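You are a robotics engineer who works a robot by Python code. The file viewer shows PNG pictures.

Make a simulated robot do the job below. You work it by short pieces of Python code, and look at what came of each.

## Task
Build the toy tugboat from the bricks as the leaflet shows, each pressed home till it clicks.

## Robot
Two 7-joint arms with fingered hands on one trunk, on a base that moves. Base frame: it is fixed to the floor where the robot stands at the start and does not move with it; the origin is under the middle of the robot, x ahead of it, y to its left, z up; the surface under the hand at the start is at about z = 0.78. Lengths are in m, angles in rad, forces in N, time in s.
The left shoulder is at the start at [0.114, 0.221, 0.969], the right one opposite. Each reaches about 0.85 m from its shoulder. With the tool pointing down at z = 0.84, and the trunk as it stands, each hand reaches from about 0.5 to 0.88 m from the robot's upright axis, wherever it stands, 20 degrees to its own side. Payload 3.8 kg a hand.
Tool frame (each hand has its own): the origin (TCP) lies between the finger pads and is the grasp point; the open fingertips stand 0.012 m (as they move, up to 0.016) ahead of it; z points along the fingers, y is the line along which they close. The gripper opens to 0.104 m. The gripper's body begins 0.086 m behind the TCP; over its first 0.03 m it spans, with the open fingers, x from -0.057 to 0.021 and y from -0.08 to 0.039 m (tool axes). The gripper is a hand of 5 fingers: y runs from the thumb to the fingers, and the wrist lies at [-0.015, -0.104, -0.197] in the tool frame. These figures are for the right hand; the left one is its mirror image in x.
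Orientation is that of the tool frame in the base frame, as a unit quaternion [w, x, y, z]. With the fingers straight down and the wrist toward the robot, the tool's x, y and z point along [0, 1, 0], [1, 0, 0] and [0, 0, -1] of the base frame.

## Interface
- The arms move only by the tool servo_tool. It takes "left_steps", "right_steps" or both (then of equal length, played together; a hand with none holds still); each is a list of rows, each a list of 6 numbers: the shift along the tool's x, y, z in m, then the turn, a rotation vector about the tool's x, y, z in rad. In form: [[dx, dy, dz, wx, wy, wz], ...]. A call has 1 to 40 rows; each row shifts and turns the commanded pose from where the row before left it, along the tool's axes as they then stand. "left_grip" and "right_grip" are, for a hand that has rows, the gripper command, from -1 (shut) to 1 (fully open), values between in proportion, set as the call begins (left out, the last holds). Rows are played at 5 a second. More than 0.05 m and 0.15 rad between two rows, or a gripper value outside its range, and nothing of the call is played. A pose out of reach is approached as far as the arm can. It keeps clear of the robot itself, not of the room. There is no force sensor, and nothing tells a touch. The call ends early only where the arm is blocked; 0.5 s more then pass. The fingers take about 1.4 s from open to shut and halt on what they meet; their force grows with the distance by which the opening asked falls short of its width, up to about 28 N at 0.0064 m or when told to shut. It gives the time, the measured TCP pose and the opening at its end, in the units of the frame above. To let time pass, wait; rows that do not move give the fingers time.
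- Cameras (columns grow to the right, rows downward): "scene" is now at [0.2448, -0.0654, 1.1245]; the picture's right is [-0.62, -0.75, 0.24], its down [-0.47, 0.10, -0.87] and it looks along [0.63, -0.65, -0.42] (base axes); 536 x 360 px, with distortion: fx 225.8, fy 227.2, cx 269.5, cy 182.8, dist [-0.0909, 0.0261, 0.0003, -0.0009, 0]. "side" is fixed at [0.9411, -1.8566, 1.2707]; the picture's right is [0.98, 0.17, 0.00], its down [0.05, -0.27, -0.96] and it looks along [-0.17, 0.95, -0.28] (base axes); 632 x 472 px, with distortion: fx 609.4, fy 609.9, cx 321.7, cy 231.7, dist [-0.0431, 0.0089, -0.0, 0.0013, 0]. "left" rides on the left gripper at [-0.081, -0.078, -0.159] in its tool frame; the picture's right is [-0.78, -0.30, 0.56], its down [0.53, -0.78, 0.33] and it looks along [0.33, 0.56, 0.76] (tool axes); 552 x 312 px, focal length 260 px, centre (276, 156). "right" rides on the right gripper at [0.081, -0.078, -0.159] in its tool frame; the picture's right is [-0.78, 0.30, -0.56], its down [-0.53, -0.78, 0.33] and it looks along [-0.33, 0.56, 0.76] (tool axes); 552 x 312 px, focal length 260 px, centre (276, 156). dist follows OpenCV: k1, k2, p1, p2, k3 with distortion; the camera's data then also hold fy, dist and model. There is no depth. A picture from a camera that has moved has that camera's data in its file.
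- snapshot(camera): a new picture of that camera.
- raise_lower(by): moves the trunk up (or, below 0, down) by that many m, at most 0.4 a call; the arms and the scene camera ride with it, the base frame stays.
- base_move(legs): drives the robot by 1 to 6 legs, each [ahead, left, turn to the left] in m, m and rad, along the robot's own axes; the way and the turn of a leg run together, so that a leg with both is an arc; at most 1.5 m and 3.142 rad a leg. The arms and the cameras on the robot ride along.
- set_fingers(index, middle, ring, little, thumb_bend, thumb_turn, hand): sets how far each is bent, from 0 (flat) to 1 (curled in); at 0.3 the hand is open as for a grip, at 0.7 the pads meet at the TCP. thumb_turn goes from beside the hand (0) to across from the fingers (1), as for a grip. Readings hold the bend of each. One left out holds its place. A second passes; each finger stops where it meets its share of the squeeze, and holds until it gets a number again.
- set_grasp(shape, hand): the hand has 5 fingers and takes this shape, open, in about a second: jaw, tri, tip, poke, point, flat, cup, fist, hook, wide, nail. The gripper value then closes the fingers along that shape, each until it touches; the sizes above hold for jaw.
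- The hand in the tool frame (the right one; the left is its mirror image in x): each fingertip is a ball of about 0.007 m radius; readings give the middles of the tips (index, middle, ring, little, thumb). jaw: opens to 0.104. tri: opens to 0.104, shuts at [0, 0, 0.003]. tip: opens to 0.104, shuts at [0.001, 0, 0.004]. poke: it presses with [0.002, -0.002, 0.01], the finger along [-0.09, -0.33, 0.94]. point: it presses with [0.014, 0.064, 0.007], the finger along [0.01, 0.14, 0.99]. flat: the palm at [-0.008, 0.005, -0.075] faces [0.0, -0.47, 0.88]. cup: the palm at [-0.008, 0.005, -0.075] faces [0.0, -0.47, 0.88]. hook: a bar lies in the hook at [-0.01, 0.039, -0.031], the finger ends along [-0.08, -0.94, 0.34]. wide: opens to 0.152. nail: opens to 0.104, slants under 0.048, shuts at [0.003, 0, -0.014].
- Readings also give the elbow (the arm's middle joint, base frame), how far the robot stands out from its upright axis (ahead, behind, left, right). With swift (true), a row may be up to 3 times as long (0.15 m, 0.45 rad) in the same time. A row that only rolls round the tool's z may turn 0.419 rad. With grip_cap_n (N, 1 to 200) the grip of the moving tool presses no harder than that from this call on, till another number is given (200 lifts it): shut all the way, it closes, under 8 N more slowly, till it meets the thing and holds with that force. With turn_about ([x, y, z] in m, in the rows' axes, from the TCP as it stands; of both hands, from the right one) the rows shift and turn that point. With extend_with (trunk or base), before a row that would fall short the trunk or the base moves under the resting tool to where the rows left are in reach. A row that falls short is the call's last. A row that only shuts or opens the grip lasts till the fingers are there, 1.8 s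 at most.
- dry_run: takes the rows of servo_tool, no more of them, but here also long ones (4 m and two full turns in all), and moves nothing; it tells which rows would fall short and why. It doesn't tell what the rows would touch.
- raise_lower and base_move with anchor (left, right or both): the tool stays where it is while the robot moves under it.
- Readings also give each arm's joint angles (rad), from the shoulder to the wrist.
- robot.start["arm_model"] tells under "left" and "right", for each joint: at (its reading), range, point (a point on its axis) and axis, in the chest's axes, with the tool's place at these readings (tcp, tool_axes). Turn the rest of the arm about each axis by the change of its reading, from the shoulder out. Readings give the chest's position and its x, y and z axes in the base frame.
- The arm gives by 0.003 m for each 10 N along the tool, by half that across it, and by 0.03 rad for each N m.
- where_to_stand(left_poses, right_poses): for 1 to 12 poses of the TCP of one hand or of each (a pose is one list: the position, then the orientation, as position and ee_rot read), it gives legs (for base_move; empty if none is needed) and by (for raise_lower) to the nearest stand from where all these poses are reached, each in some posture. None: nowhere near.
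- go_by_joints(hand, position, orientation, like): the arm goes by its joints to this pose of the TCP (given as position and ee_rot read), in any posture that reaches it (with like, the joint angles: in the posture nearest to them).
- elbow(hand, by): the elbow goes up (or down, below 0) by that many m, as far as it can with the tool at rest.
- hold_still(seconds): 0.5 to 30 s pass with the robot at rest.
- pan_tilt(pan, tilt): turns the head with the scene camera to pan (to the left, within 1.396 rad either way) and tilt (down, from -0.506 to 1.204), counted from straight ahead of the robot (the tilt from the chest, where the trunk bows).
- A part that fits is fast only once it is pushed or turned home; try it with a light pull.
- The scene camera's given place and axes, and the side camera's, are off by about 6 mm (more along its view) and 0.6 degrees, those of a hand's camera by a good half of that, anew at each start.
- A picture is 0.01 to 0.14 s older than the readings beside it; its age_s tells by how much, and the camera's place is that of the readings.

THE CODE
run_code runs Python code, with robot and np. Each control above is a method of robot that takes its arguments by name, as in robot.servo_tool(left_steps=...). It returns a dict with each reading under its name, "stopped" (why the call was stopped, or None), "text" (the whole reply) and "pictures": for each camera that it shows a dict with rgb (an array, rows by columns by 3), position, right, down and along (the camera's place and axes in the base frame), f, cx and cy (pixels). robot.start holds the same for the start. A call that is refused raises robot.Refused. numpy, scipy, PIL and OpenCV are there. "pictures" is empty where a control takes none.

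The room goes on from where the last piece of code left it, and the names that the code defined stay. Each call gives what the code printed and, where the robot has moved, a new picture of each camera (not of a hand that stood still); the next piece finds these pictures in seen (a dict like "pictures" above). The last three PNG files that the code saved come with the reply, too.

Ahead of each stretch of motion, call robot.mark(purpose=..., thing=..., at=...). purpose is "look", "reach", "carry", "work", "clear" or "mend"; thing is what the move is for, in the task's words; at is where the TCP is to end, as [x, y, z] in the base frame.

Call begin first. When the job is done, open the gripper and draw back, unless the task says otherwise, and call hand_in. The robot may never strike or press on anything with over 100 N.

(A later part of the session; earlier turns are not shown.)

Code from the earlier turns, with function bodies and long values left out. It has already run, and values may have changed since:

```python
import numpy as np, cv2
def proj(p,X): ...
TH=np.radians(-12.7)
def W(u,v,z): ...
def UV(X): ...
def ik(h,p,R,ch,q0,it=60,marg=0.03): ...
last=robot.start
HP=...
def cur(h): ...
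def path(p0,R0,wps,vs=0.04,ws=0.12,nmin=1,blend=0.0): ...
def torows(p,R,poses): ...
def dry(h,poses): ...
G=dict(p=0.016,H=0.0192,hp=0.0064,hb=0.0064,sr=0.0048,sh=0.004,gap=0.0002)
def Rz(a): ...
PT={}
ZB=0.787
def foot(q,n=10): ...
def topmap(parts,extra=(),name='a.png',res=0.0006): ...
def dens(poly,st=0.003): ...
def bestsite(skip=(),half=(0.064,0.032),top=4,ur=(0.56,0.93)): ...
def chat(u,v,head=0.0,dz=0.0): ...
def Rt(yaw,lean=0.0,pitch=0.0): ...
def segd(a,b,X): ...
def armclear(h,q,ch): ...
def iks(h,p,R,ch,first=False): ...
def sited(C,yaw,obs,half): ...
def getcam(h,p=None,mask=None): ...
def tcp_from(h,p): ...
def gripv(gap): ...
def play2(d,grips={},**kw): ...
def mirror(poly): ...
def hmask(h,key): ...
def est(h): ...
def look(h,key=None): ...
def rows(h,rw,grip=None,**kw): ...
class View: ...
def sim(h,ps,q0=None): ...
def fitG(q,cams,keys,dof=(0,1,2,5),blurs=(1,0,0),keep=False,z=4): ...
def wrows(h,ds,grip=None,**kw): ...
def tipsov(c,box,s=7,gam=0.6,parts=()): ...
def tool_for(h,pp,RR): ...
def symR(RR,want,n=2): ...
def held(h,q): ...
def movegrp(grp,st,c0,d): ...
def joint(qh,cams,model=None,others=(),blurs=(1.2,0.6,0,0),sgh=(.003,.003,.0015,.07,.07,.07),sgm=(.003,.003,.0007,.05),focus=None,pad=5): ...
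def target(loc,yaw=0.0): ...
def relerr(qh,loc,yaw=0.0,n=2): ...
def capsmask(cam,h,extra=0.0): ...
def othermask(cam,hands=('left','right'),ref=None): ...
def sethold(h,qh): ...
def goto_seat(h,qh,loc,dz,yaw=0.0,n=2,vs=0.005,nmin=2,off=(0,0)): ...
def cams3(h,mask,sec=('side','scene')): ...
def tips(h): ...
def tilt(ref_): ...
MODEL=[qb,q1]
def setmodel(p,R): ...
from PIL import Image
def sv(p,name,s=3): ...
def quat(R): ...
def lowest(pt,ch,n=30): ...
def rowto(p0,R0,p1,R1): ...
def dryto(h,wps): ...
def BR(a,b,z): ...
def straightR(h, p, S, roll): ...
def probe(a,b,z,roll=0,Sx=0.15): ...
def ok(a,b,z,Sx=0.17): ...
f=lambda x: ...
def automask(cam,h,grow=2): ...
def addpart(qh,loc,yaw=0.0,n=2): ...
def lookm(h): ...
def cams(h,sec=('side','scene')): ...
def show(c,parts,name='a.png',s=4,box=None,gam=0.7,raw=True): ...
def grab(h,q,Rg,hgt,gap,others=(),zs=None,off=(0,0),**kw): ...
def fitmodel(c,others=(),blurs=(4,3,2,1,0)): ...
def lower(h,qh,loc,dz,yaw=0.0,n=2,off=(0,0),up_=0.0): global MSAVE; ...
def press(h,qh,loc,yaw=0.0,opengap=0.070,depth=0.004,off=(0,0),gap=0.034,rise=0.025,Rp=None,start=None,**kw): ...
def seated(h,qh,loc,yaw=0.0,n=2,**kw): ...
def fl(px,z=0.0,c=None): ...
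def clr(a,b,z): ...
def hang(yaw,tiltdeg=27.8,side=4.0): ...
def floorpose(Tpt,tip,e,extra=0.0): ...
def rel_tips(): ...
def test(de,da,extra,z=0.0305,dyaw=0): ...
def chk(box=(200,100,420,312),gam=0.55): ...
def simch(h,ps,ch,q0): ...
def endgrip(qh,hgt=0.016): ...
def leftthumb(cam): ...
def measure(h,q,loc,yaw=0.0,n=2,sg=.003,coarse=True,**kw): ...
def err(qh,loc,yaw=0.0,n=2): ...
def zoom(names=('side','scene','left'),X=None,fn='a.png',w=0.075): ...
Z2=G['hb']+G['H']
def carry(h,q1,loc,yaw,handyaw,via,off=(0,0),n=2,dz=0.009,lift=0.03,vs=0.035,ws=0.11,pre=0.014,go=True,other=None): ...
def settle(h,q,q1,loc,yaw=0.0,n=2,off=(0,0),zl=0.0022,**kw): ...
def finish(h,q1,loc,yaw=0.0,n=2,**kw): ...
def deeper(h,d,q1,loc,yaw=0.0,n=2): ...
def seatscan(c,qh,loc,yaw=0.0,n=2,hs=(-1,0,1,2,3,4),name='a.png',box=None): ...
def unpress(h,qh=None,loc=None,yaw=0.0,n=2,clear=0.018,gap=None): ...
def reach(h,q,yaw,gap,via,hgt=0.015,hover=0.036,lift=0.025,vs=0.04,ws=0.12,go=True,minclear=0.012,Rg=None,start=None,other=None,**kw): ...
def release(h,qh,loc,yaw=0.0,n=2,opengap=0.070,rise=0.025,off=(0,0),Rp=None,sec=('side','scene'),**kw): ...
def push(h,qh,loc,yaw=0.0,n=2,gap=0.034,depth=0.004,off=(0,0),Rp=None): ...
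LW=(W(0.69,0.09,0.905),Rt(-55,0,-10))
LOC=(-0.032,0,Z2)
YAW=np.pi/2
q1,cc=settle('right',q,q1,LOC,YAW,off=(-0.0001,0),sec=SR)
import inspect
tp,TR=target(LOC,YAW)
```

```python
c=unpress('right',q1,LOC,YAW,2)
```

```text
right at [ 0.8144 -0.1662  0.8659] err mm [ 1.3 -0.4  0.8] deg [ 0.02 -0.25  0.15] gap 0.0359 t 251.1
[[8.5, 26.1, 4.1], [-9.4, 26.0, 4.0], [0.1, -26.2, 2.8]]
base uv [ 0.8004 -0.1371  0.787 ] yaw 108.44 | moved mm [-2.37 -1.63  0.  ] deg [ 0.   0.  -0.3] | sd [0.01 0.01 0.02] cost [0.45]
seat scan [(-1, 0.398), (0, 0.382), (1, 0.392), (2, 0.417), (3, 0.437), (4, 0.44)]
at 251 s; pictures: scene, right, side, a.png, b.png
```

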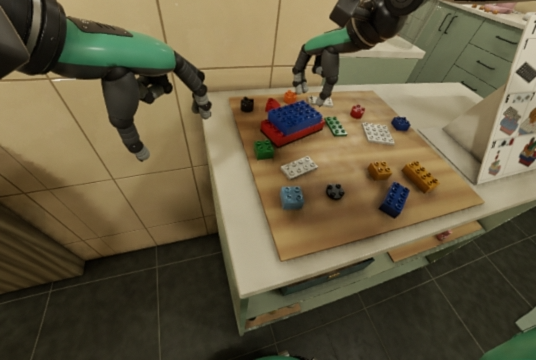

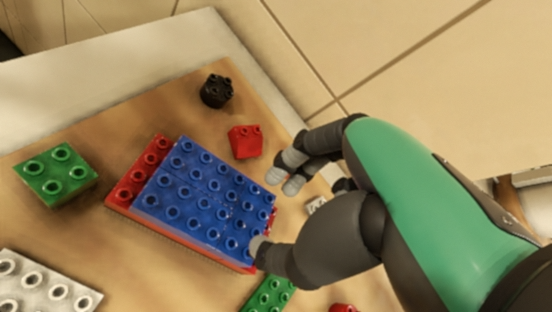

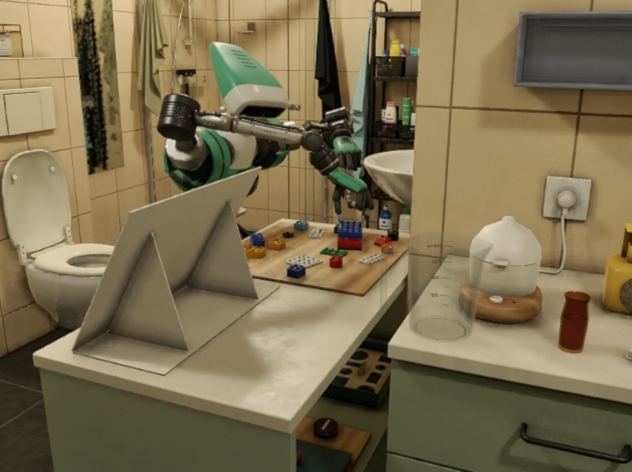

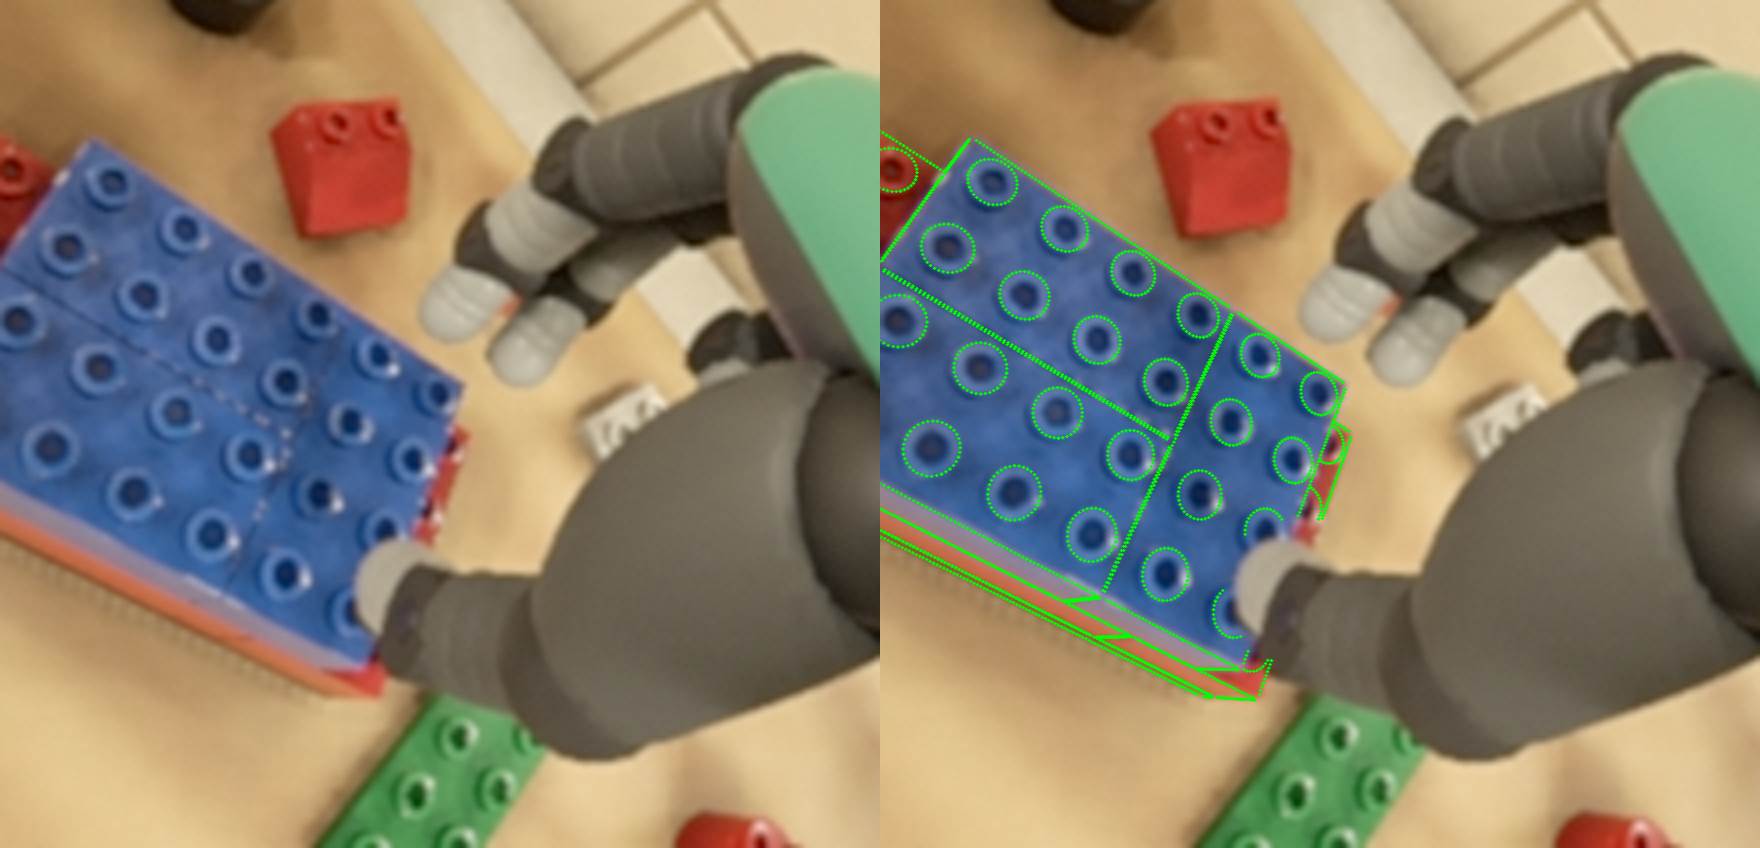

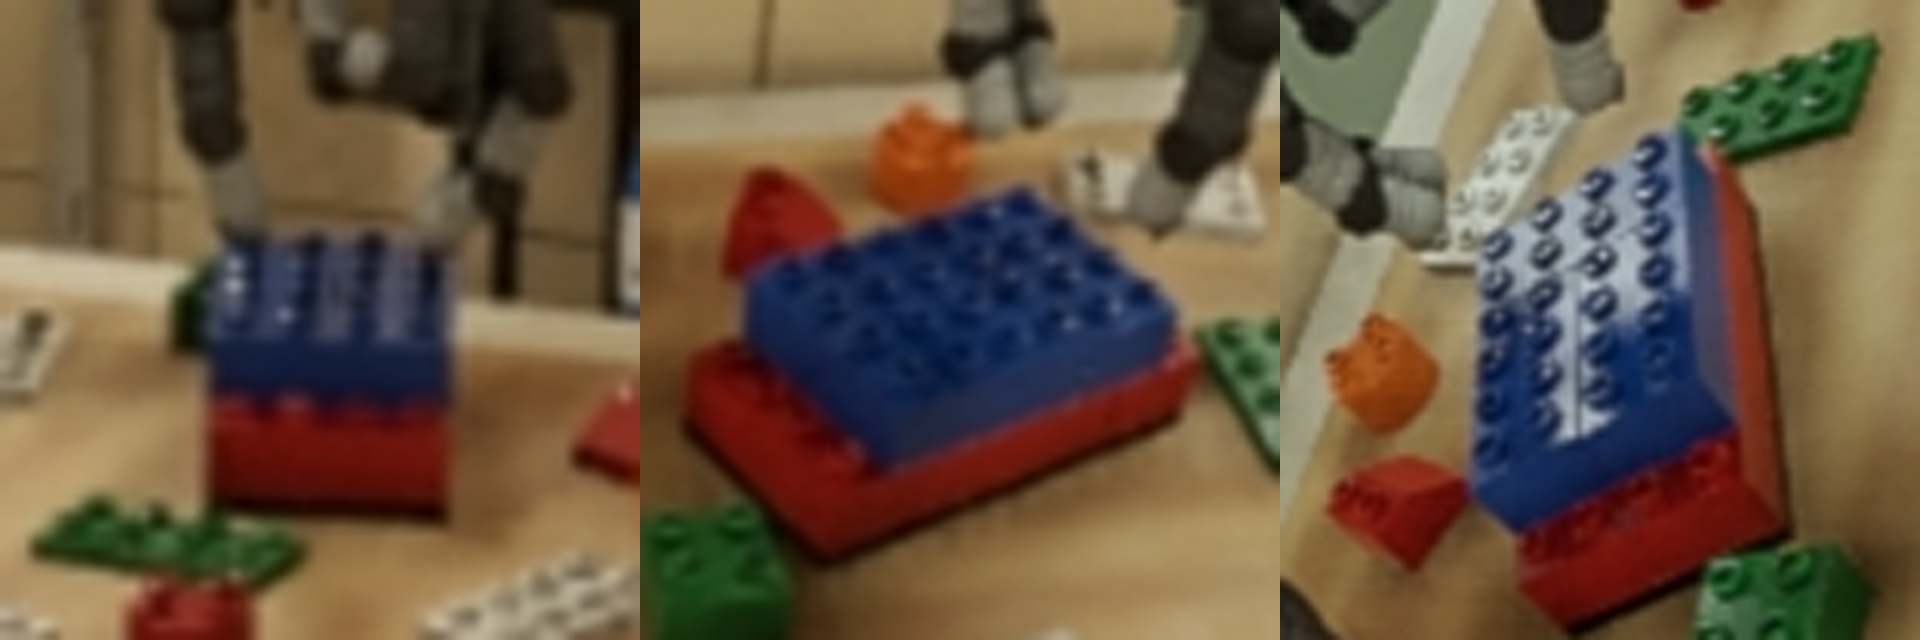

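```python
addpart(q1,LOC,YAW)
print([a.name for a in MODEL],UV(MODEL[0].p),np.degrees(MODEL[0].yaw-TH))
for h in ('left','right'): print(h,np.round(np.array(last[h+'_fingertips'])*1e3,1).tolist(),last[h+'_bend'],np.round(last[h+'_joint angles'],2))
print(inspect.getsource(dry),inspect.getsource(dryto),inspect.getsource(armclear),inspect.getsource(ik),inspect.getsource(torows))
print(np.round(UV(Rt(0,20,0).T).T,2),np.round(UV(Rt(0,0,20).T).T,2))
print([j['range'] for j in robot.start['arm_model']['right']['joints']] if 'joints' in robot.start['arm_model']['right'] else robot.start['arm_model']['right'])
print(HP.shape)
```

```text
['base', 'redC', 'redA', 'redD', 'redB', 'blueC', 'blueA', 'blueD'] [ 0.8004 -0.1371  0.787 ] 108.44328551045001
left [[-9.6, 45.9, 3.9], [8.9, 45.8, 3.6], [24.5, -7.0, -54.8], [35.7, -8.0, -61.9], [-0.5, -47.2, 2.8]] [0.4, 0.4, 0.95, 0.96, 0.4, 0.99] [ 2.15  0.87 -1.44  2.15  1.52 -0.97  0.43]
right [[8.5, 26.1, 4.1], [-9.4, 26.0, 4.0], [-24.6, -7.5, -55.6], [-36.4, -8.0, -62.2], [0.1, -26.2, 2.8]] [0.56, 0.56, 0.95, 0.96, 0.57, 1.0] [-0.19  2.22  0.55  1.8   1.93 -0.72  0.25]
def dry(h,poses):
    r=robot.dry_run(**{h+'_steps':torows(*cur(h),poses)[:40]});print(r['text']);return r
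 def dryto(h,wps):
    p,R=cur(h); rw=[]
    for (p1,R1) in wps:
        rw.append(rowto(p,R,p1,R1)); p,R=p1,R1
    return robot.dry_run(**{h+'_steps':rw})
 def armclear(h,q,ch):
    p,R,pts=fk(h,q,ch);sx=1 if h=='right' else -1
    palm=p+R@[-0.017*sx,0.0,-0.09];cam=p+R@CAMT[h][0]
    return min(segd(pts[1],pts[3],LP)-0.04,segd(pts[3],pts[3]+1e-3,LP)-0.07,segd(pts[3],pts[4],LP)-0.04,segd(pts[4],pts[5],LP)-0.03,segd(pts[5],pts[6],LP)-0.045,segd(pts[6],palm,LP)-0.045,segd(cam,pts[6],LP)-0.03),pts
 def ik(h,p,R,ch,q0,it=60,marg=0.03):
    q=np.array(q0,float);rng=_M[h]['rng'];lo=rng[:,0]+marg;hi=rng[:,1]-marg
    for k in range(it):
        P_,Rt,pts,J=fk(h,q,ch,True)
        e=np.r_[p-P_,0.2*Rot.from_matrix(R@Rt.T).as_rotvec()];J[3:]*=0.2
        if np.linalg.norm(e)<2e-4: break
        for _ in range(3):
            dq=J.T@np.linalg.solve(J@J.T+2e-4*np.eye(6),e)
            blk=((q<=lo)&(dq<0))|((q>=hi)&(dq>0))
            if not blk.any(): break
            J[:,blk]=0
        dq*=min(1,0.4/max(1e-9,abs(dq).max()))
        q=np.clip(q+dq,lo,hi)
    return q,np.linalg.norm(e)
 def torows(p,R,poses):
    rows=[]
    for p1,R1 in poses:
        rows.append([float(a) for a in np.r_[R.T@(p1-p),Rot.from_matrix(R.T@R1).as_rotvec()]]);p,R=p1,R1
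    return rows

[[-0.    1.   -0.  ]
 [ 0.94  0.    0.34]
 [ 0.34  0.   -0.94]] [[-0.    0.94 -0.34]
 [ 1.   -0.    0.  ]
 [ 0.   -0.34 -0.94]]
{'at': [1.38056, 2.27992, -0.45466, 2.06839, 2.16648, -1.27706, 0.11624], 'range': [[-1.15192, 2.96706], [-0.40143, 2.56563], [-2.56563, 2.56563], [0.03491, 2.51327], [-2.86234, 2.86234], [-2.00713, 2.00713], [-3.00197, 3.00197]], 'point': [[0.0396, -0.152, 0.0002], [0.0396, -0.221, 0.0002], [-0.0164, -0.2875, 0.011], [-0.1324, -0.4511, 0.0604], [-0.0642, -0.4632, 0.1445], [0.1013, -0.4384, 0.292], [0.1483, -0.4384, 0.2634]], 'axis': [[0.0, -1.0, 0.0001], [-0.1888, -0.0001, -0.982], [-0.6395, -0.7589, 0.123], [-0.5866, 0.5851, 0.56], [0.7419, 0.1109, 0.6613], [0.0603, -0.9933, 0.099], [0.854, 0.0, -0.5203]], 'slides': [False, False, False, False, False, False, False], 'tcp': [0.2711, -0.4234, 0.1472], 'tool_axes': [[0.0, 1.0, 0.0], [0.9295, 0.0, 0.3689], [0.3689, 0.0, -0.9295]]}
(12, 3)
at 251 s; pictures: none, as the robot has not moved
```

```python
my=np.degrees(MODEL[0].yaw-TH)
def Hpose(loc,yaw,lean,hgt=0.015,dz=0.003):
    return target(loc)[0]+[0,0,hgt+dz],Rt(yaw,lean)
def Spose(loc,R,tip,dz):
    return target(loc)[0]+[0,0,dz]-R@np.array(tip),R
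def dry2(L,Rr):
    a={}
    for h,wps in (('left',L),('right',Rr)):
        p,R=cur(h);rw=[]
        for (p1,R1) in wps: rw.append(rowto(p,R,p1,R1));p,R=p1,R1
        if rw: a[h+'_steps']=rw
    n=max(len(v) for v in a.values());a={k:v+[[0.]*6]*(n-len(v)) for k,v in a.items()}
    return robot.dry_run(**a)['text']
for lean in (0,15,25):
  for ph in (10,25):
    Hp=Hpose((-0.064,0,Z2),my-90,lean);Sp=Spose((-0.056,0,Z2),Rt(my-180,0,-ph),(0,0.0459,0.0038),G['H']+0.003+0.0114)
    print(lean,ph,dry2([LW,(Sp[0]+W(0,0.02,0.03),Sp[1]),Sp],[Hp,Hp,Hp])[:400])
    print('   ',sim('right',path(*cur('right'),[Hp]))[1].round(2),sim('left',path(*cur('left'),[Sp]))[1].round(2))
```

```text
0 10 every row is in reach
left fingertips at the last pose, as now bent (base frame): [[0.746, -0.368, 0.843], [0.764, -0.366, 0.843], [0.774, -0.303, 0.892], [0.784, -0.299, 0.899], [0.745, -0.276, 0.828]]
right fingertips at the last pose, as now bent (base frame): [[0.782, -0.361, 0.827], [0.784, -0.379, 0.827], [0.752, -0.398, 0.887], [0.753, -0.41, 0.893], [0.731, -0.375, 0.828]]
    [-0.24  2.17  0.5   1.77  1.89 -0.66  0.2 ] [ 1.96 -0.06 -1.46  1.03  1.67 -0.87 -0.19]
0 25 every row is in reach
left fingertips at the last pose, as now bent (base frame): [[0.746, -0.368, 0.843], [0.764, -0.367, 0.843], [0.772, -0.292, 0.874], [0.783, -0.287, 0.88], [0.746, -0.283, 0.805]]
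right fingertips at the last pose, as now bent (base frame): [[0.782, -0.361, 0.827], [0.784, -0.379, 0.827], [0.752, -0.398, 0.887], [0.753, -0.41, 0.893], [0.731, -0.375, 0.828]]
    [-0.24  2.17  0.5   1.77  1.89 -0.66  0.2 ] [ 1.84  0.1  -1.46  1.25  1.6  -0.56 -0.17]
15 10 every row is in reach
left fingertips at the last pose, as now bent (base frame): [[0.746, -0.368, 0.843], [0.764, -0.366, 0.843], [0.774, -0.303, 0.892], [0.784, -0.299, 0.899], [0.745, -0.276, 0.828]]
right fingertips at the last pose, as now bent (base frame): [[0.782, -0.361, 0.83], [0.784, -0.378, 0.825], [0.754, -0.412, 0.879], [0.754, -0.424, 0.881], [0.731, -0.375, 0.828]]
    [-0.39  2.06  0.65  1.63  2.2  -0.74 -0.04] [ 1.96 -0.06 -1.46  1.03  1.67 -0.87 -0.19]
15 25 every row is in reach
left fingertips at the last pose, as now bent (base frame): [[0.746, -0.368, 0.843], [0.764, -0.367, 0.843], [0.772, -0.292, 0.874], [0.783, -0.287, 0.88], [0.746, -0.283, 0.805]]
right fingertips at the last pose, as now bent (base frame): [[0.782, -0.361, 0.83], [0.784, -0.378, 0.825], [0.754, -0.412, 0.879], [0.754, -0.424, 0.881], [0.731, -0.375, 0.828]]
    [-0.39  2.06  0.65  1.63  2.2  -0.74 -0.04] [ 1.84  0.1  -1.46  1.25  1.6  -0.56 -0.17]
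25 10 every row is in reach
left fingertips at the last pose, as now bent (base frame): [[0.746, -0.368, 0.843], [0.764, -0.366, 0.843], [0.774, -0.303, 0.892], [0.784, -0.299, 0.899], [0.745, -0.276, 0.828]]
right fingertips at the last pose, as now bent (base frame): [[0.782, -0.36, 0.831], [0.784, -0.377, 0.824], [0.755, -0.42, 0.871], [0.755, -0.432, 0.872], [0.731, -0.374, 0.828]]
    [-0.51  2.03  0.75  1.54  2.41 -0.8  -0.17] [ 1.96 -0.06 -1.46  1.03  1.67 -0.87 -0.19]
25 25 every row is in reach
left fingertips at the last pose, as now bent (base frame): [[0.746, -0.368, 0.843], [0.764, -0.367, 0.843], [0.772, -0.292, 0.874], [0.783, -0.287, 0.88], [0.746, -0.283, 0.805]]
right fingertips at the last pose, as now bent (base frame): [[0.782, -0.36, 0.831], [0.784, -0.377, 0.824], [0.755, -0.42, 0.871], [0.755, -0.432, 0.872], [0.731, -0.374, 0.828]]
    [-0.51  2.03  0.75  1.54  2.41 -0.8  -0.17] [ 1.84  0.1  -1.46  1.25  1.6  -0.56 -0.17]
at 251 s; pictures: scene, side
```

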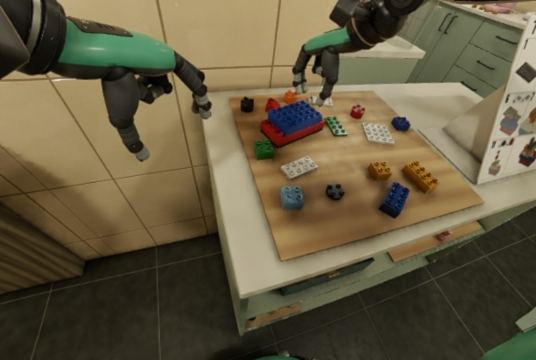

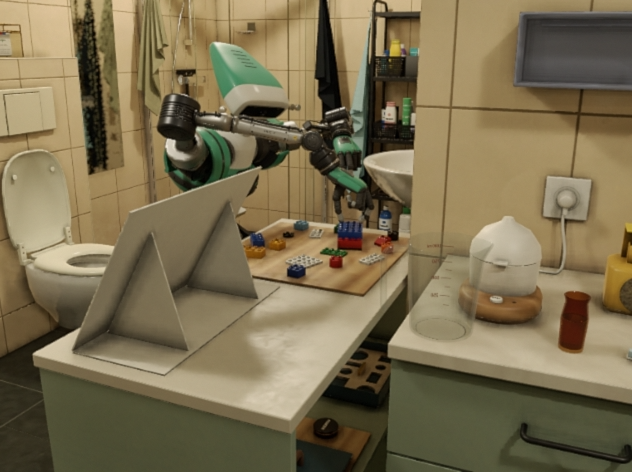

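```python
def hcaps(h,t=None):
    """capsules (a,b,r) in the tool frame"""
    sx=1 if h=='right' else -1
    t=np.array(last[h+'_fingertips'] if t is None else t,float)*[sx,1,1];S=[]
    for i in range(4):
        base=np.array([[0.010,-0.010,-0.029,-0.047][i],0.028,-0.082 if i<3 else -0.088]);v=t[i]-base;L=np.linalg.norm(v[1:])
        if t[i][2]>-0.02:
            mid=np.array([t[i][0],0.034+0.5*t[i][1],-0.036]);dip=t[i]+(mid-t[i])*0.42+[0,0.002,0.001]
        else:
            mid=np.array([base[0],0.022,-0.034]);dip=np.array([t[i][0],-0.002,-0.036])
        S+=[(t[i],dip,0.0075),(dip,mid,0.0085),(mid,base,0.010),(base,np.array([base[0]*0.7-0.003,-0.045,-0.135]),0.013)]
    mid=np.array([t[4][0],-0.014+0.8*t[4][1],-0.03+t[4][2]*0.6-0.002]);m2=np.array([0.002,-0.022+0.5*t[4][1],-0.058])
    S+=[(t[4],t[4]+(mid-t[4])*0.3,0.008),(t[4]+(mid-t[4])*0.3,mid,0.0105),(mid,m2,0.012),(m2,np.array([0.004,-0.034,-0.095]),0.018)]
    S+=[(np.array([-0.015,-0.05,-0.14]),np.array([-0.015,-0.104,-0.197]),0.034),(np.array([0.081,-0.078,-0.159]),np.array([0.088,-0.092,-0.178]),0.022),(np.array([0.07,-0.085,-0.17]),np.array([0.0,-0.085,-0.175]),0.015)]
    return [(a*[sx,1,1],b*[sx,1,1],r) for a,b,r in S]
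def hballs(h,p,R,t=None,n=8):
    P_=[];r_=[];ix=[]
    for k,(a,b,r) in enumerate(hcaps(h,t)):
        for s in np.linspace(0,1,n): P_.append(p+R@(a+(b-a)*s));r_.append(r);ix.append(k)
    return np.array(P_),np.array(r_),np.array(ix)
def hh(pL,pR,tL=None,tR=None):
    A,ra,ia=hballs('left',*pL,tL);B,rb,ib=hballs('right',*pR,tR)
    D=np.linalg.norm(A[:,None]-B[None],axis=2)-ra[:,None]-rb[None];i,j=np.unravel_index(D.argmin(),D.shape);return round(D.min()*1e3,1),int(ia[i]),int(ib[j])
def drawhand(c,h,s=3,box=None):
    im=cv2.resize(c['raw'],None,fx=s,fy=s,interpolation=cv2.INTER_CUBIC);m=np.zeros(im.shape[:2],np.uint8)
    P_,r_,_=hballs(h,*est(h),n=12);d=(P_-c['position'])@c['along']
    for X,r,dd in zip(P_,r_,d):
        if dd>0.04:
            uv=proj(c,X)[0]*s+(s-1)/2;cv2.circle(m,(int(uv[0]),int(uv[1])),int(r/dd*c['f']*s),1,-1)
    cs,_=cv2.findContours(m,cv2.RETR_LIST,cv2.CHAIN_APPROX_NONE);im=im.copy();cv2.drawContours(im,cs,-1,(0,255,0),1)
    return im if box is None else im[box[1]*s:box[3]*s,box[0]*s:box[2]*s]
Image.fromarray(np.hstack([drawhand(look('scene'),'left',4,(0,0,240,180)),drawhand(look('scene'),'right',6,(270,0,400,120))])).save('a.png')
Image.fromarray(drawhand(look('left'),'right',3)).save('b.png')
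Image.fromarray(drawhand(look('side'),'right',6,(290,130,400,250))).save('c.png')
```

```text
at 251 s; pictures: a.png, b.png, c.png
```

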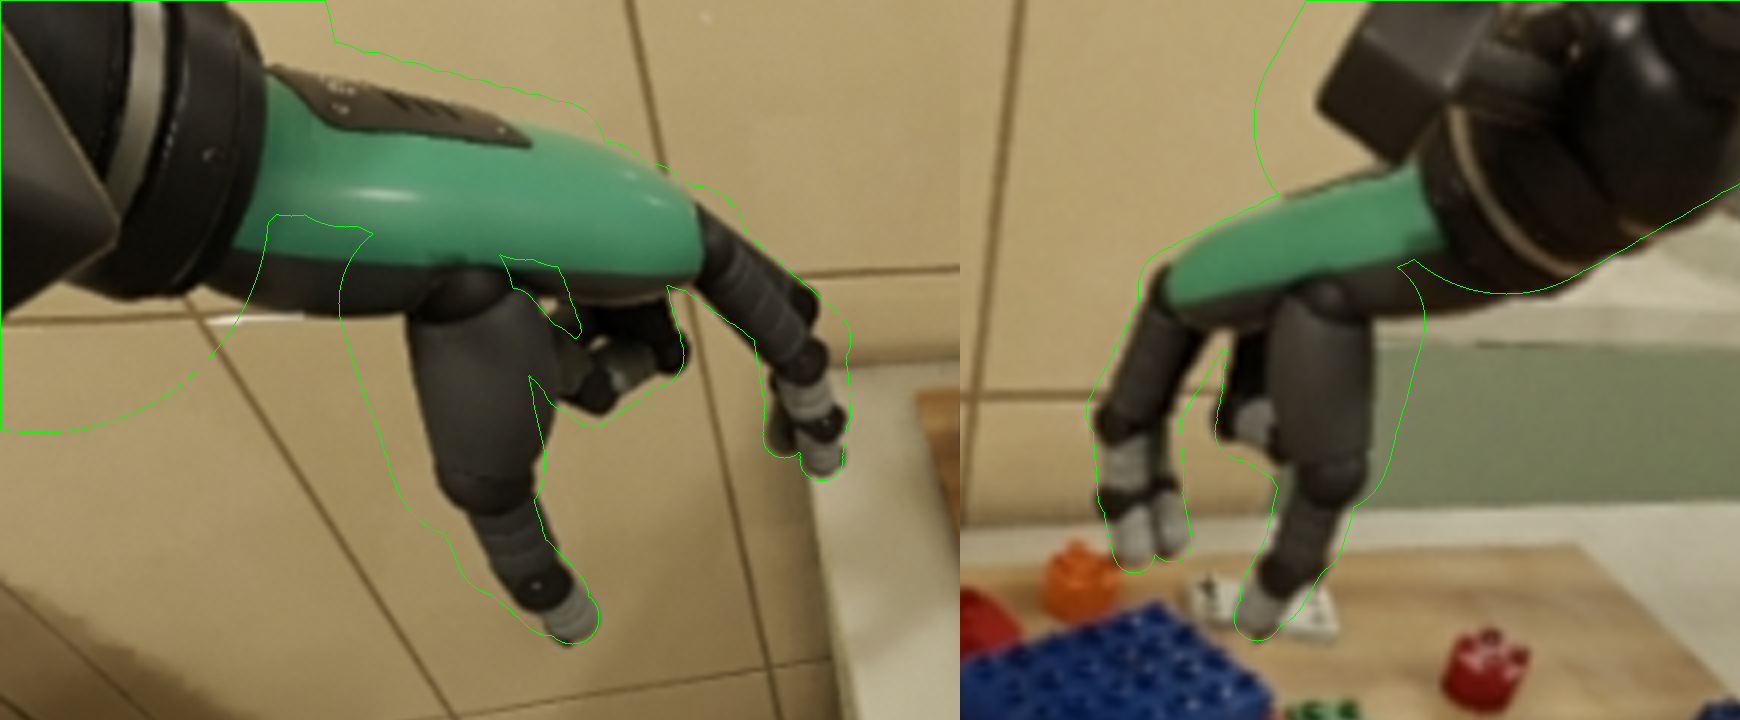

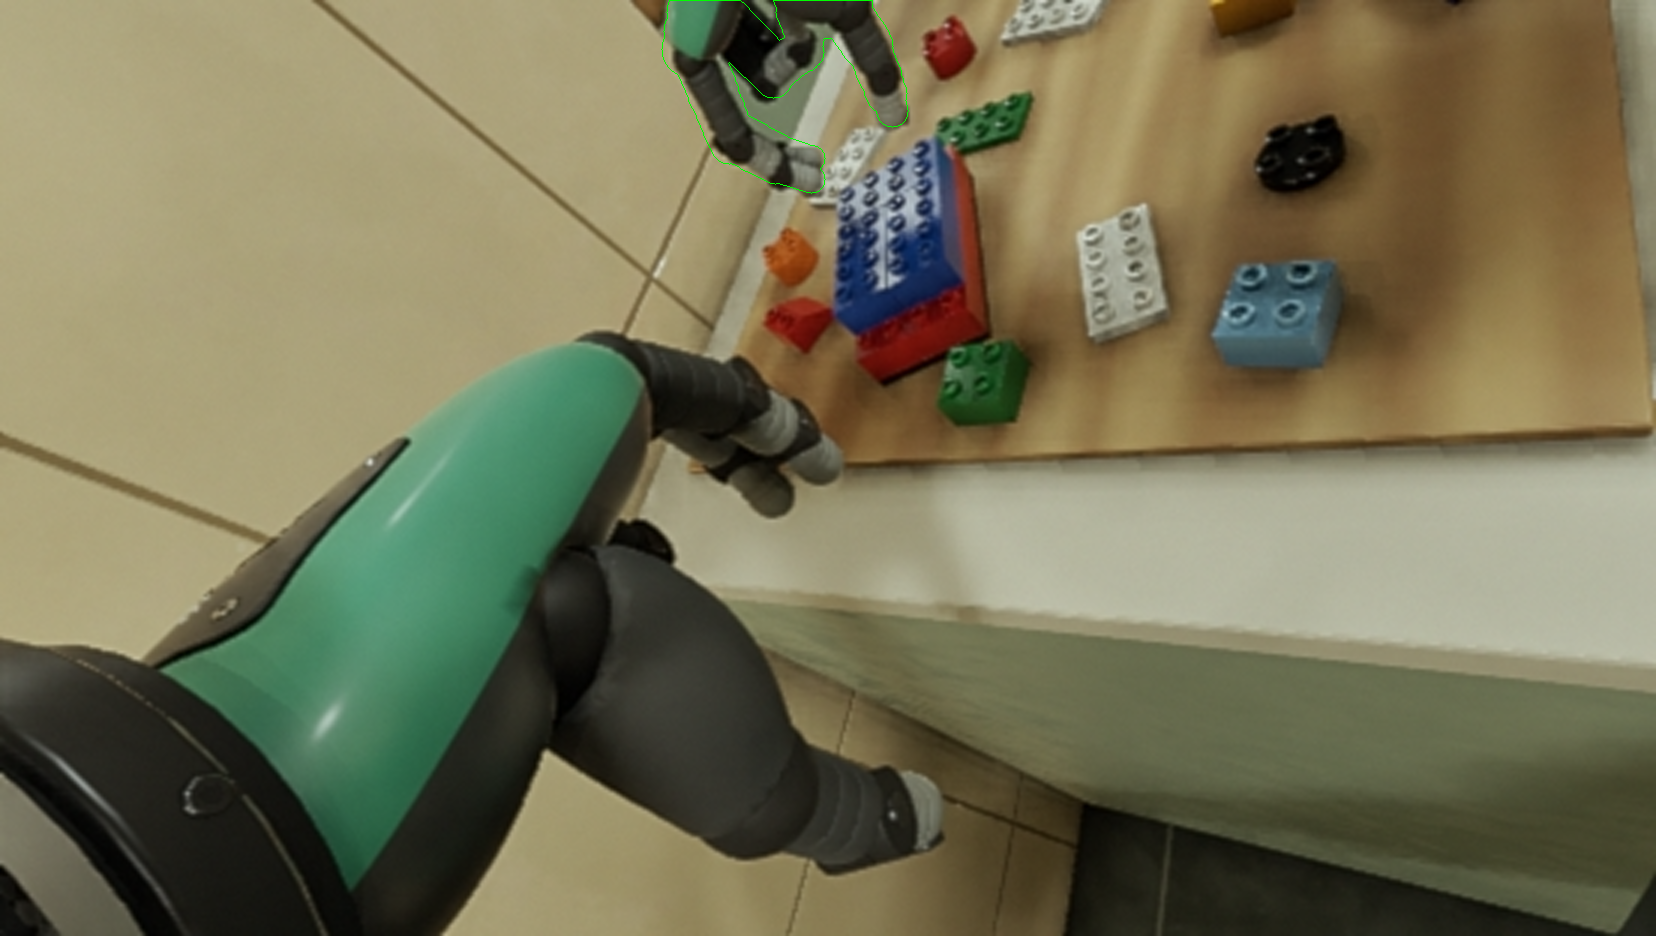

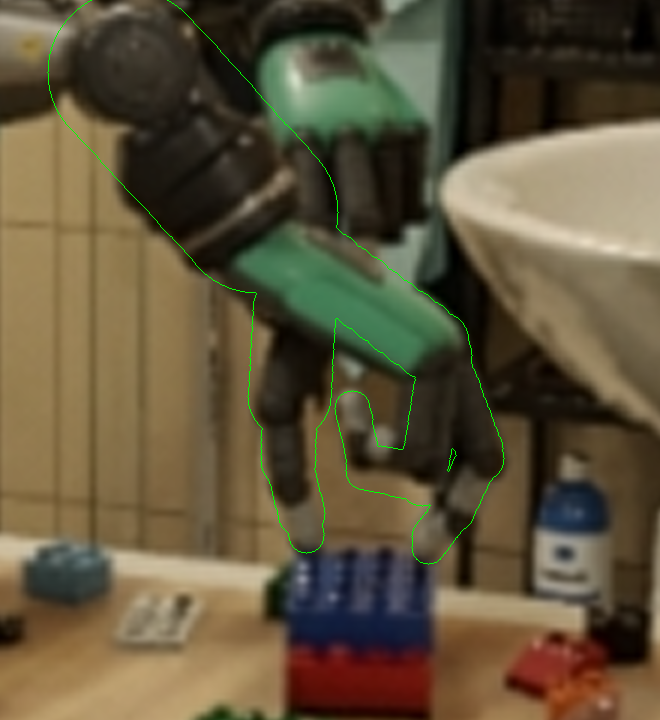

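```python
src=inspect.getsource(hcaps).replace("np.array([0.004,-0.034,-0.095]),0.018","np.array([0.006,-0.024,-0.088]),0.018").replace("m2=np.array([0.002,-0.022+0.5*t[4][1],-0.058])","m2=np.array([0.003,-0.017+0.55*t[4][1],-0.055])").replace("-0.045,-0.135]),0.013","-0.055,-0.122]),0.016").replace("np.array([-0.015,-0.05,-0.14]),np.array([-0.015,-0.104,-0.197]),0.034","np.array([-0.015,-0.07,-0.14]),np.array([-0.015,-0.104,-0.197]),0.036").replace("np.array([0.081,-0.078,-0.159]),np.array([0.088,-0.092,-0.178]),0.022","np.array([0.083,-0.083,-0.166]),np.array([0.088,-0.092,-0.178]),0.02")
exec(src)
def tipsfor(h,yf,yt,zt=0.003):
    return np.array([[0.009,yf,0.004],[-0.0094,yf,0.004],[-0.0245,-0.007,-0.055],[-0.036,-0.008,-0.062],[0,yt,zt]])*[1 if h=='right' else -1,1,1]
for lean in (0,10,20,25):
    o=[]
    for ph in (5,10,15,20,25):
        Hp=Hpose((-0.064,0,Z2),my-90,lean);Sp=Spose((-0.056,0,Z2),Rt(my-180,0,-ph),(0,0.055,0.0038),G['H']+0.003+0.0114)
        o.append(hh(Sp,Hp,tipsfor('left',0.055,0.01,-0.02),tipsfor('right',0.0185,-0.0185)))
    print('blue2 lean',lean,o)
for lean in (0,10,20,25):
    o=[]
    for ph in (5,10,15,20,25):
        Hp=Hpose((0.064,0,Z2),my-90,-lean);Sp=Spose((0.056,0,Z2),Rt(my,0,-ph),(0,0.055,0.0038),G['H']+0.003+0.0114)
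        o.append(hh(Hp,Sp,tipsfor('left',0.0345,-0.0345),tipsfor('right',0.055,0.01,-0.02)))
    print('blueB lean',lean,o)
for yw in (my,my-15,my-30):
  for ph in (10,20):
    Sp=Spose((0.056,0,Z2),Rt(yw,0,-ph),(0,0.055,0.0038),G['H']+0.003+0.0114);s_,qq=sim('right',path(*cur('right'),[Sp]));print('S right',round(yw),ph,s_[-1].round(3),qq.round(2))
for lean in (0,10,20):
    Hp=Hpose((0.064,0,Z2),my-90,-lean);s_,qq=sim('left',path(*cur('left'),[Hp]));print('H left',lean,s_[-1].round(3),qq.round(2))
    pk=(PT['blueB'].p+[0,0,0.015],Rt(-54.7,-lean));s_,qq=sim('left',path(*cur('left'),[pk]));print('  pick',s_[-1].round(3),qq.round(2))
for yw,lean in ((-10,0),(-10,10),(-100,0),(-100,20),(80,0)):
    pk=(PT['blue2'].p+[0,0,0.015],Rt(yw,lean));s_,qq=sim('right',path(*cur('right'),[(pk[0]+[0,0,0.05],pk[1]),pk]));print('pick blue2',yw,lean,s_[-1].round(3),s_[:,1:3].min(0).round(3),qq.round(2))
```

```text
blue2 lean 0 [(np.float64(-9.8), 2, 19), (np.float64(-9.2), 2, 19), (np.float64(-7.9), 2, 19), (np.float64(-6.1), 2, 19), (np.float64(-3.9), 2, 19)]
blue2 lean 10 [(np.float64(-6.4), 2, 19), (np.float64(-4.3), 2, 19), (np.float64(-2.0), 2, 19), (np.float64(-0.5), 0, 17), (np.float64(-0.5), 0, 17)]
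blue2 lean 20 [(np.float64(-0.1), 2, 19), (np.float64(0.5), 0, 17), (np.float64(0.5), 0, 17), (np.float64(0.5), 0, 17), (np.float64(0.5), 0, 17)]
blue2 lean 25 [(np.float64(1.0), 0, 17), (np.float64(1.0), 0, 17), (np.float64(1.0), 0, 17), (np.float64(1.0), 0, 17), (np.float64(1.0), 0, 17)]
blueB lean 0 [(np.float64(-6.9), 3, 6), (np.float64(-2.9), 19, 2), (np.float64(-1.6), 19, 2), (np.float64(-0.2), 19, 2), (np.float64(1.7), 19, 2)]
blueB lean 10 [(np.float64(-0.1), 19, 2), (np.float64(1.6), 19, 2), (np.float64(3.7), 19, 2), (np.float64(6.0), 19, 2), (np.float64(8.5), 19, 2)]
blueB lean 20 [(np.float64(5.7), 19, 2), (np.float64(8.1), 19, 2), (np.float64(10.7), 19, 2), (np.float64(12.8), 17, 0), (np.float64(12.8), 17, 0)]
blueB lean 25 [(np.float64(9.1), 19, 2), (np.float64(11.7), 19, 2), (np.float64(13.1), 17, 0), (np.float64(13.1), 17, 0), (np.float64(13.1), 17, 0)]
S right 108 10 [ 0.     0.15   0.218  0.532 -0.305  1.032] [-0.89  2.4   1.13  1.03  2.7  -1.59 -1.7 ]
S right 108 20 [ 0.     0.137  0.201  0.538 -0.303  1.01 ] [-1.    2.41  1.17  0.92  2.83 -1.66 -1.77]
S right 93 10 [ 0.     0.142  0.228  0.489 -0.347  1.039] [-0.78  2.21  1.07  1.33  2.67 -1.33 -1.47]
S right 93 20 [ 0.     0.121  0.211  0.488 -0.353  1.019] [-0.89  2.18  1.11  1.28  2.81 -1.34 -1.59]
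S right 78 10 [ 0.     0.145  0.215  0.446 -0.375  1.041] [-0.65  2.05  0.97  1.59  2.57 -1.07 -1.21]
S right 78 20 [ 0.     0.123  0.192  0.437 -0.384  1.02 ] [-0.75  1.98  1.02  1.58  2.73 -1.04 -1.38]
H left 0 [0.    0.279 0.282 0.582 0.22  1.033] [ 2.17 -0.22 -1.67  1.15  1.19 -1.61  1.69]
  pick [0.004 0.211 0.164 0.57  0.18  1.002] [ 2.05 -0.37 -1.57  1.39  1.17 -1.11  0.94]
H left 10 [0.    0.305 0.309 0.594 0.259 1.026] [ 2.13 -0.09 -1.63  1.35  1.1  -1.53  1.85]
  pick [0.    0.214 0.169 0.577 0.196 1.003] [ 2.05 -0.31 -1.6   1.39  1.3  -0.97  0.95]
H left 20 [0.    0.334 0.338 0.602 0.293 1.01 ] [ 2.07  0.03 -1.59  1.52  0.98 -1.45  1.99]
  pick [0.    0.221 0.175 0.587 0.215 0.984] [ 1.98 -0.24 -1.58  1.41  1.37 -0.87  0.91]
pick blue2 -10 0 [ 0.     0.019  0.041  0.341 -0.415  1.009] [0.015 0.041] [ 0.19  1.7   0.15  1.64  1.5  -0.91  0.33]
pick blue2 -10 10 [ 0.    -0.01   0.033  0.336 -0.417  0.985] [-0.01   0.033] [ 0.15  1.61  0.25  1.56  1.66 -0.93  0.2 ]
pick blue2 -100 0 [ 0.     0.075  0.056  0.479 -0.301  1.135] [0.055 0.036] [-0.33  2.49  0.14  1.42  1.81 -1.29  2.02]
pick blue2 -100 20 [ 0.     0.063  0.048  0.418 -0.354  1.121] [0.043 0.026] [-0.13  2.24  0.15  1.75  1.34 -1.22  2.45]
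pick blue2 80 0 [ 0.    -0.024  0.027  0.495 -0.348  1.011] [-0.029  0.018] [-0.9   2.22  0.84  0.53  2.69 -1.7  -1.88]
at 251 s; pictures: none, as the robot has not moved
```

```python
def Hpose(loc,yaw,lean,hc=0.0115,dz=0.003):
    R=Rt(yaw,lean);return target(loc)[0]+[0,0,hc+dz]-R@[0,0,0.0037],R
def f3(a): return (float(a[0]),a[1],a[2])
for nm,loc,sh,hhand,yg in (('blue2',-1,'left','right',0.0185),('blueB',1,'right','left',0.0345)):
  sx=1 if sh=='right' else -1
  for lean in (0,10,20):
    Hp=Hpose((0.064*loc,0,Z2),my-90,-sx*lean);res=[]
    for yf in (0.039,0.046,0.052):
      for psi in (0,15,30,45,60,75):
        for ls in (0,10,20,30):
          for ph in (-5,0,5,10):
            two=(psi==0 and ls==0)
            if ls==0 and not two: continue
            R=Rt(my-90+sx*(90-psi),sx*ls,-ph);t=tipsfor(sh,yf,-yf-0.001)
            Sp=Spose((0.056*loc,0,Z2),R,(t[0]+t[1])/2 if two else t[0],G['H']+0.003+(0.0114 if two else 0.0105))
            tH=tipsfor(hhand,yg,-yg)
            cl=hh(Sp,Hp,t,tH) if sh=='left' else hh(Hp,Sp,tH,t)
            T_=(Sp[0]+t@R.T-MODEL[0].p)@MODEL[0].R;zc=T_[:,2]-(Z2+G['H'])
            thumb_ok=abs(T_[4,1])>0.045 or zc[4]>0.016
            if thumb_ok and (two or zc[1]-zc[0]>0.0055): res.append((float(cl[0]),yf,psi,ls,ph,two,cl[1:]))
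    res.sort(reverse=True);print(nm,'lean',lean,res[:4],'| two:',[r for r in res if r[5]][:2])
```

```text
blue2 lean 0 [(-16.9, 0.052, 0, 0, -5, True, (6, 3)), (-20.2, 0.046, 0, 0, -5, True, (3, 3)), (-26.4, 0.039, 0, 0, -5, True, (3, 3))] | two: [(-16.9, 0.052, 0, 0, -5, True, (6, 3)), (-20.2, 0.046, 0, 0, -5, True, (3, 3))]
blue2 lean 10 [(-9.6, 0.052, 0, 0, -5, True, (2, 19)), (-10.1, 0.046, 0, 0, -5, True, (2, 19)), (-13.0, 0.039, 0, 0, -5, True, (6, 3))] | two: [(-9.6, 0.052, 0, 0, -5, True, (2, 19)), (-10.1, 0.046, 0, 0, -5, True, (2, 19))]
blue2 lean 20 [(-5.2, 0.052, 0, 0, -5, True, (2, 19)), (-6.9, 0.046, 0, 0, -5, True, (2, 19)), (-8.5, 0.039, 0, 0, -5, True, (2, 19))] | two: [(-5.2, 0.052, 0, 0, -5, True, (2, 19)), (-6.9, 0.046, 0, 0, -5, True, (2, 19))]
blueB lean 0 [(-16.9, 0.052, 0, 0, -5, True, (3, 6)), (-20.2, 0.046, 0, 0, -5, True, (3, 3)), (-26.4, 0.039, 0, 0, -5, True, (3, 3))] | two: [(-16.9, 0.052, 0, 0, -5, True, (3, 6)), (-20.2, 0.046, 0, 0, -5, True, (3, 3))]
blueB lean 10 [(-5.1, 0.052, 0, 0, -5, True, (3, 6)), (-8.9, 0.046, 0, 0, -5, True, (3, 6)), (-13.0, 0.039, 0, 0, -5, True, (3, 6))] | two: [(-5.1, 0.052, 0, 0, -5, True, (3, 6)), (-8.9, 0.046, 0, 0, -5, True, (3, 6))]
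blueB lean 20 [(1.3, 0.052, 0, 0, -5, True, (19, 2)), (-0.2, 0.046, 0, 0, -5, True, (19, 2)), (-1.8, 0.039, 0, 0, -5, True, (19, 2))] | two: [(1.3, 0.052, 0, 0, -5, True, (19, 2)), (-0.2, 0.046, 0, 0, -5, True, (19, 2))]
at 251 s; pictures: none, as the robot has not moved
```

```python
for nm,loc,sh,hhand,yg in (('blue2',-1,'left','right',0.0185),('blueB',1,'right','left',0.0345)):
  sx=1 if sh=='right' else -1
  for lean in (0,10,20):
    Hp=Hpose((0.064*loc,0,Z2),my-90,-sx*lean);res=[]
    for yf in (0.046,):
      for psi in (0,15,30,45,60,75,90):
        for ls in (0,10,20,30):
          for ph in (-10,0,10,20):
            R=Rt(my-90+sx*(90-psi),sx*ls,-ph);t=tipsfor(sh,yf,-yf-0.001);t[1]=[-0.008*sx,-0.007,-0.055]
            Sp=Spose((0.056*loc,0,Z2),R,t[0],G['H']+0.003+0.0105)
            tH=tipsfor(hhand,yg,-yg)
            cl=hh(Sp,Hp,t,tH) if sh=='left' else hh(Hp,Sp,tH,t)
            T_=(Sp[0]+t@R.T-MODEL[0].p)@MODEL[0].R;zc=T_[:,2]-(Z2+G['H'])
            thumb_ok=abs(T_[4,1])>0.045 or zc[4]>0.016
            if thumb_ok and abs(ph)<=10: res.append((float(cl[0]),psi,ls,ph,cl[1:]))
    res.sort(reverse=True);print(nm,'lean',lean,res[:8])
```

```text
blue2 lean 0 [(6.2, 90, 30, 10, (0, 17)), (6.2, 75, 30, 10, (0, 17)), (6.0, 60, 20, 10, (2, 3)), (2.7, 75, 20, 10, (3, 19)), (0.2, 45, 10, 10, (2, 3)), (-0.2, 60, 30, 10, (21, 21)), (-1.2, 45, 30, 10, (21, 21)), (-1.4, 30, 30, 10, (2, 2))]
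blue2 lean 10 [(6.9, 90, 30, 10, (0, 17)), (6.9, 90, 20, 10, (0, 17)), (6.9, 75, 30, 10, (0, 17)), (6.9, 75, 20, 10, (0, 17)), (6.9, 60, 30, 10, (0, 17)), (6.9, 60, 20, 10, (0, 17)), (6.9, 60, 10, 10, (0, 17)), (6.9, 45, 30, 10, (0, 17))]
blue2 lean 20 [(7.9, 90, 30, 10, (0, 17)), (7.9, 90, 20, 10, (0, 17)), (7.9, 90, 10, 10, (0, 17)), (7.9, 75, 30, 10, (0, 17)), (7.9, 75, 30, 0, (0, 17)), (7.9, 75, 20, 10, (0, 17)), (7.9, 75, 10, 10, (0, 17)), (7.9, 60, 30, 10, (0, 17))]
blueB lean 0 [(14.6, 75, 30, 10, (3, 2)), (8.4, 90, 30, 10, (20, 21)), (6.0, 60, 20, 10, (3, 2)), (2.7, 75, 20, 10, (19, 3)), (2.4, 30, 30, 10, (2, 2)), (0.2, 45, 10, 10, (3, 2)), (-0.2, 60, 30, 10, (21, 21)), (-0.6, 60, 30, -10, (3, 2))]
blueB lean 10 [(20.7, 90, 30, 10, (17, 0)), (18.6, 75, 30, 10, (21, 21)), (17.2, 75, 20, 10, (19, 2)), (16.7, 60, 30, 10, (21, 21)), (15.2, 60, 20, 10, (3, 2)), (12.4, 45, 30, 10, (2, 2)), (12.1, 45, 20, 10, (2, 2)), (11.0, 60, 10, 10, (19, 2))]
blueB lean 20 [(21.3, 90, 30, 10, (17, 0)), (21.3, 90, 20, 10, (17, 0)), (21.3, 75, 30, 10, (17, 0)), (21.3, 75, 20, 10, (17, 0)), (21.3, 60, 30, 10, (17, 0)), (21.3, 60, 20, 10, (17, 0)), (19.9, 60, 10, 10, (3, 2)), (19.7, 45, 30, 10, (2, 2))]
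at 251 s; pictures: none, as the robot has not moved
```

```python
q=PT['blue2'];yb=np.degrees(q.yaw-TH);print(yb,UV(q.p))
yw=(yb+45)%90-45-90;Rg=Rt(yw,20);print(yw)
c=reach('right',q,yw,0.046,[(W(0.795,-0.30,0.885),Rt(-45,10))],hgt=0.016,Rg=Rg,lift=0,ws=0.135)
```

```text
-10.185978536021981 [ 0.7752 -0.4208  0.787 ]
-100.18597853602198
rows 18 ikerr 0.0 clear [0.044 0.034] elbow [ 0.433 -0.319  1.155] minz 1.122 [-0.11  2.43 -0.01  1.75  1.5  -1.05  2.48]
right [ 0.7756 -0.4189  0.8393] t 255.7 elbow [ 0.4119 -0.3421  1.1447] tri [0.52, 0.52, 0.95, 0.96, 0.53, 1.0]
blue2 uv [ 0.7743 -0.4194  0.787 ] yaw -10.08 | moved mm [-0.9   1.47  0.  ] deg [0.   0.   0.11] | sd [0.03 0.03 0.11] cost [0.23]
at 256 s; pictures: scene, right, side, a.png
```

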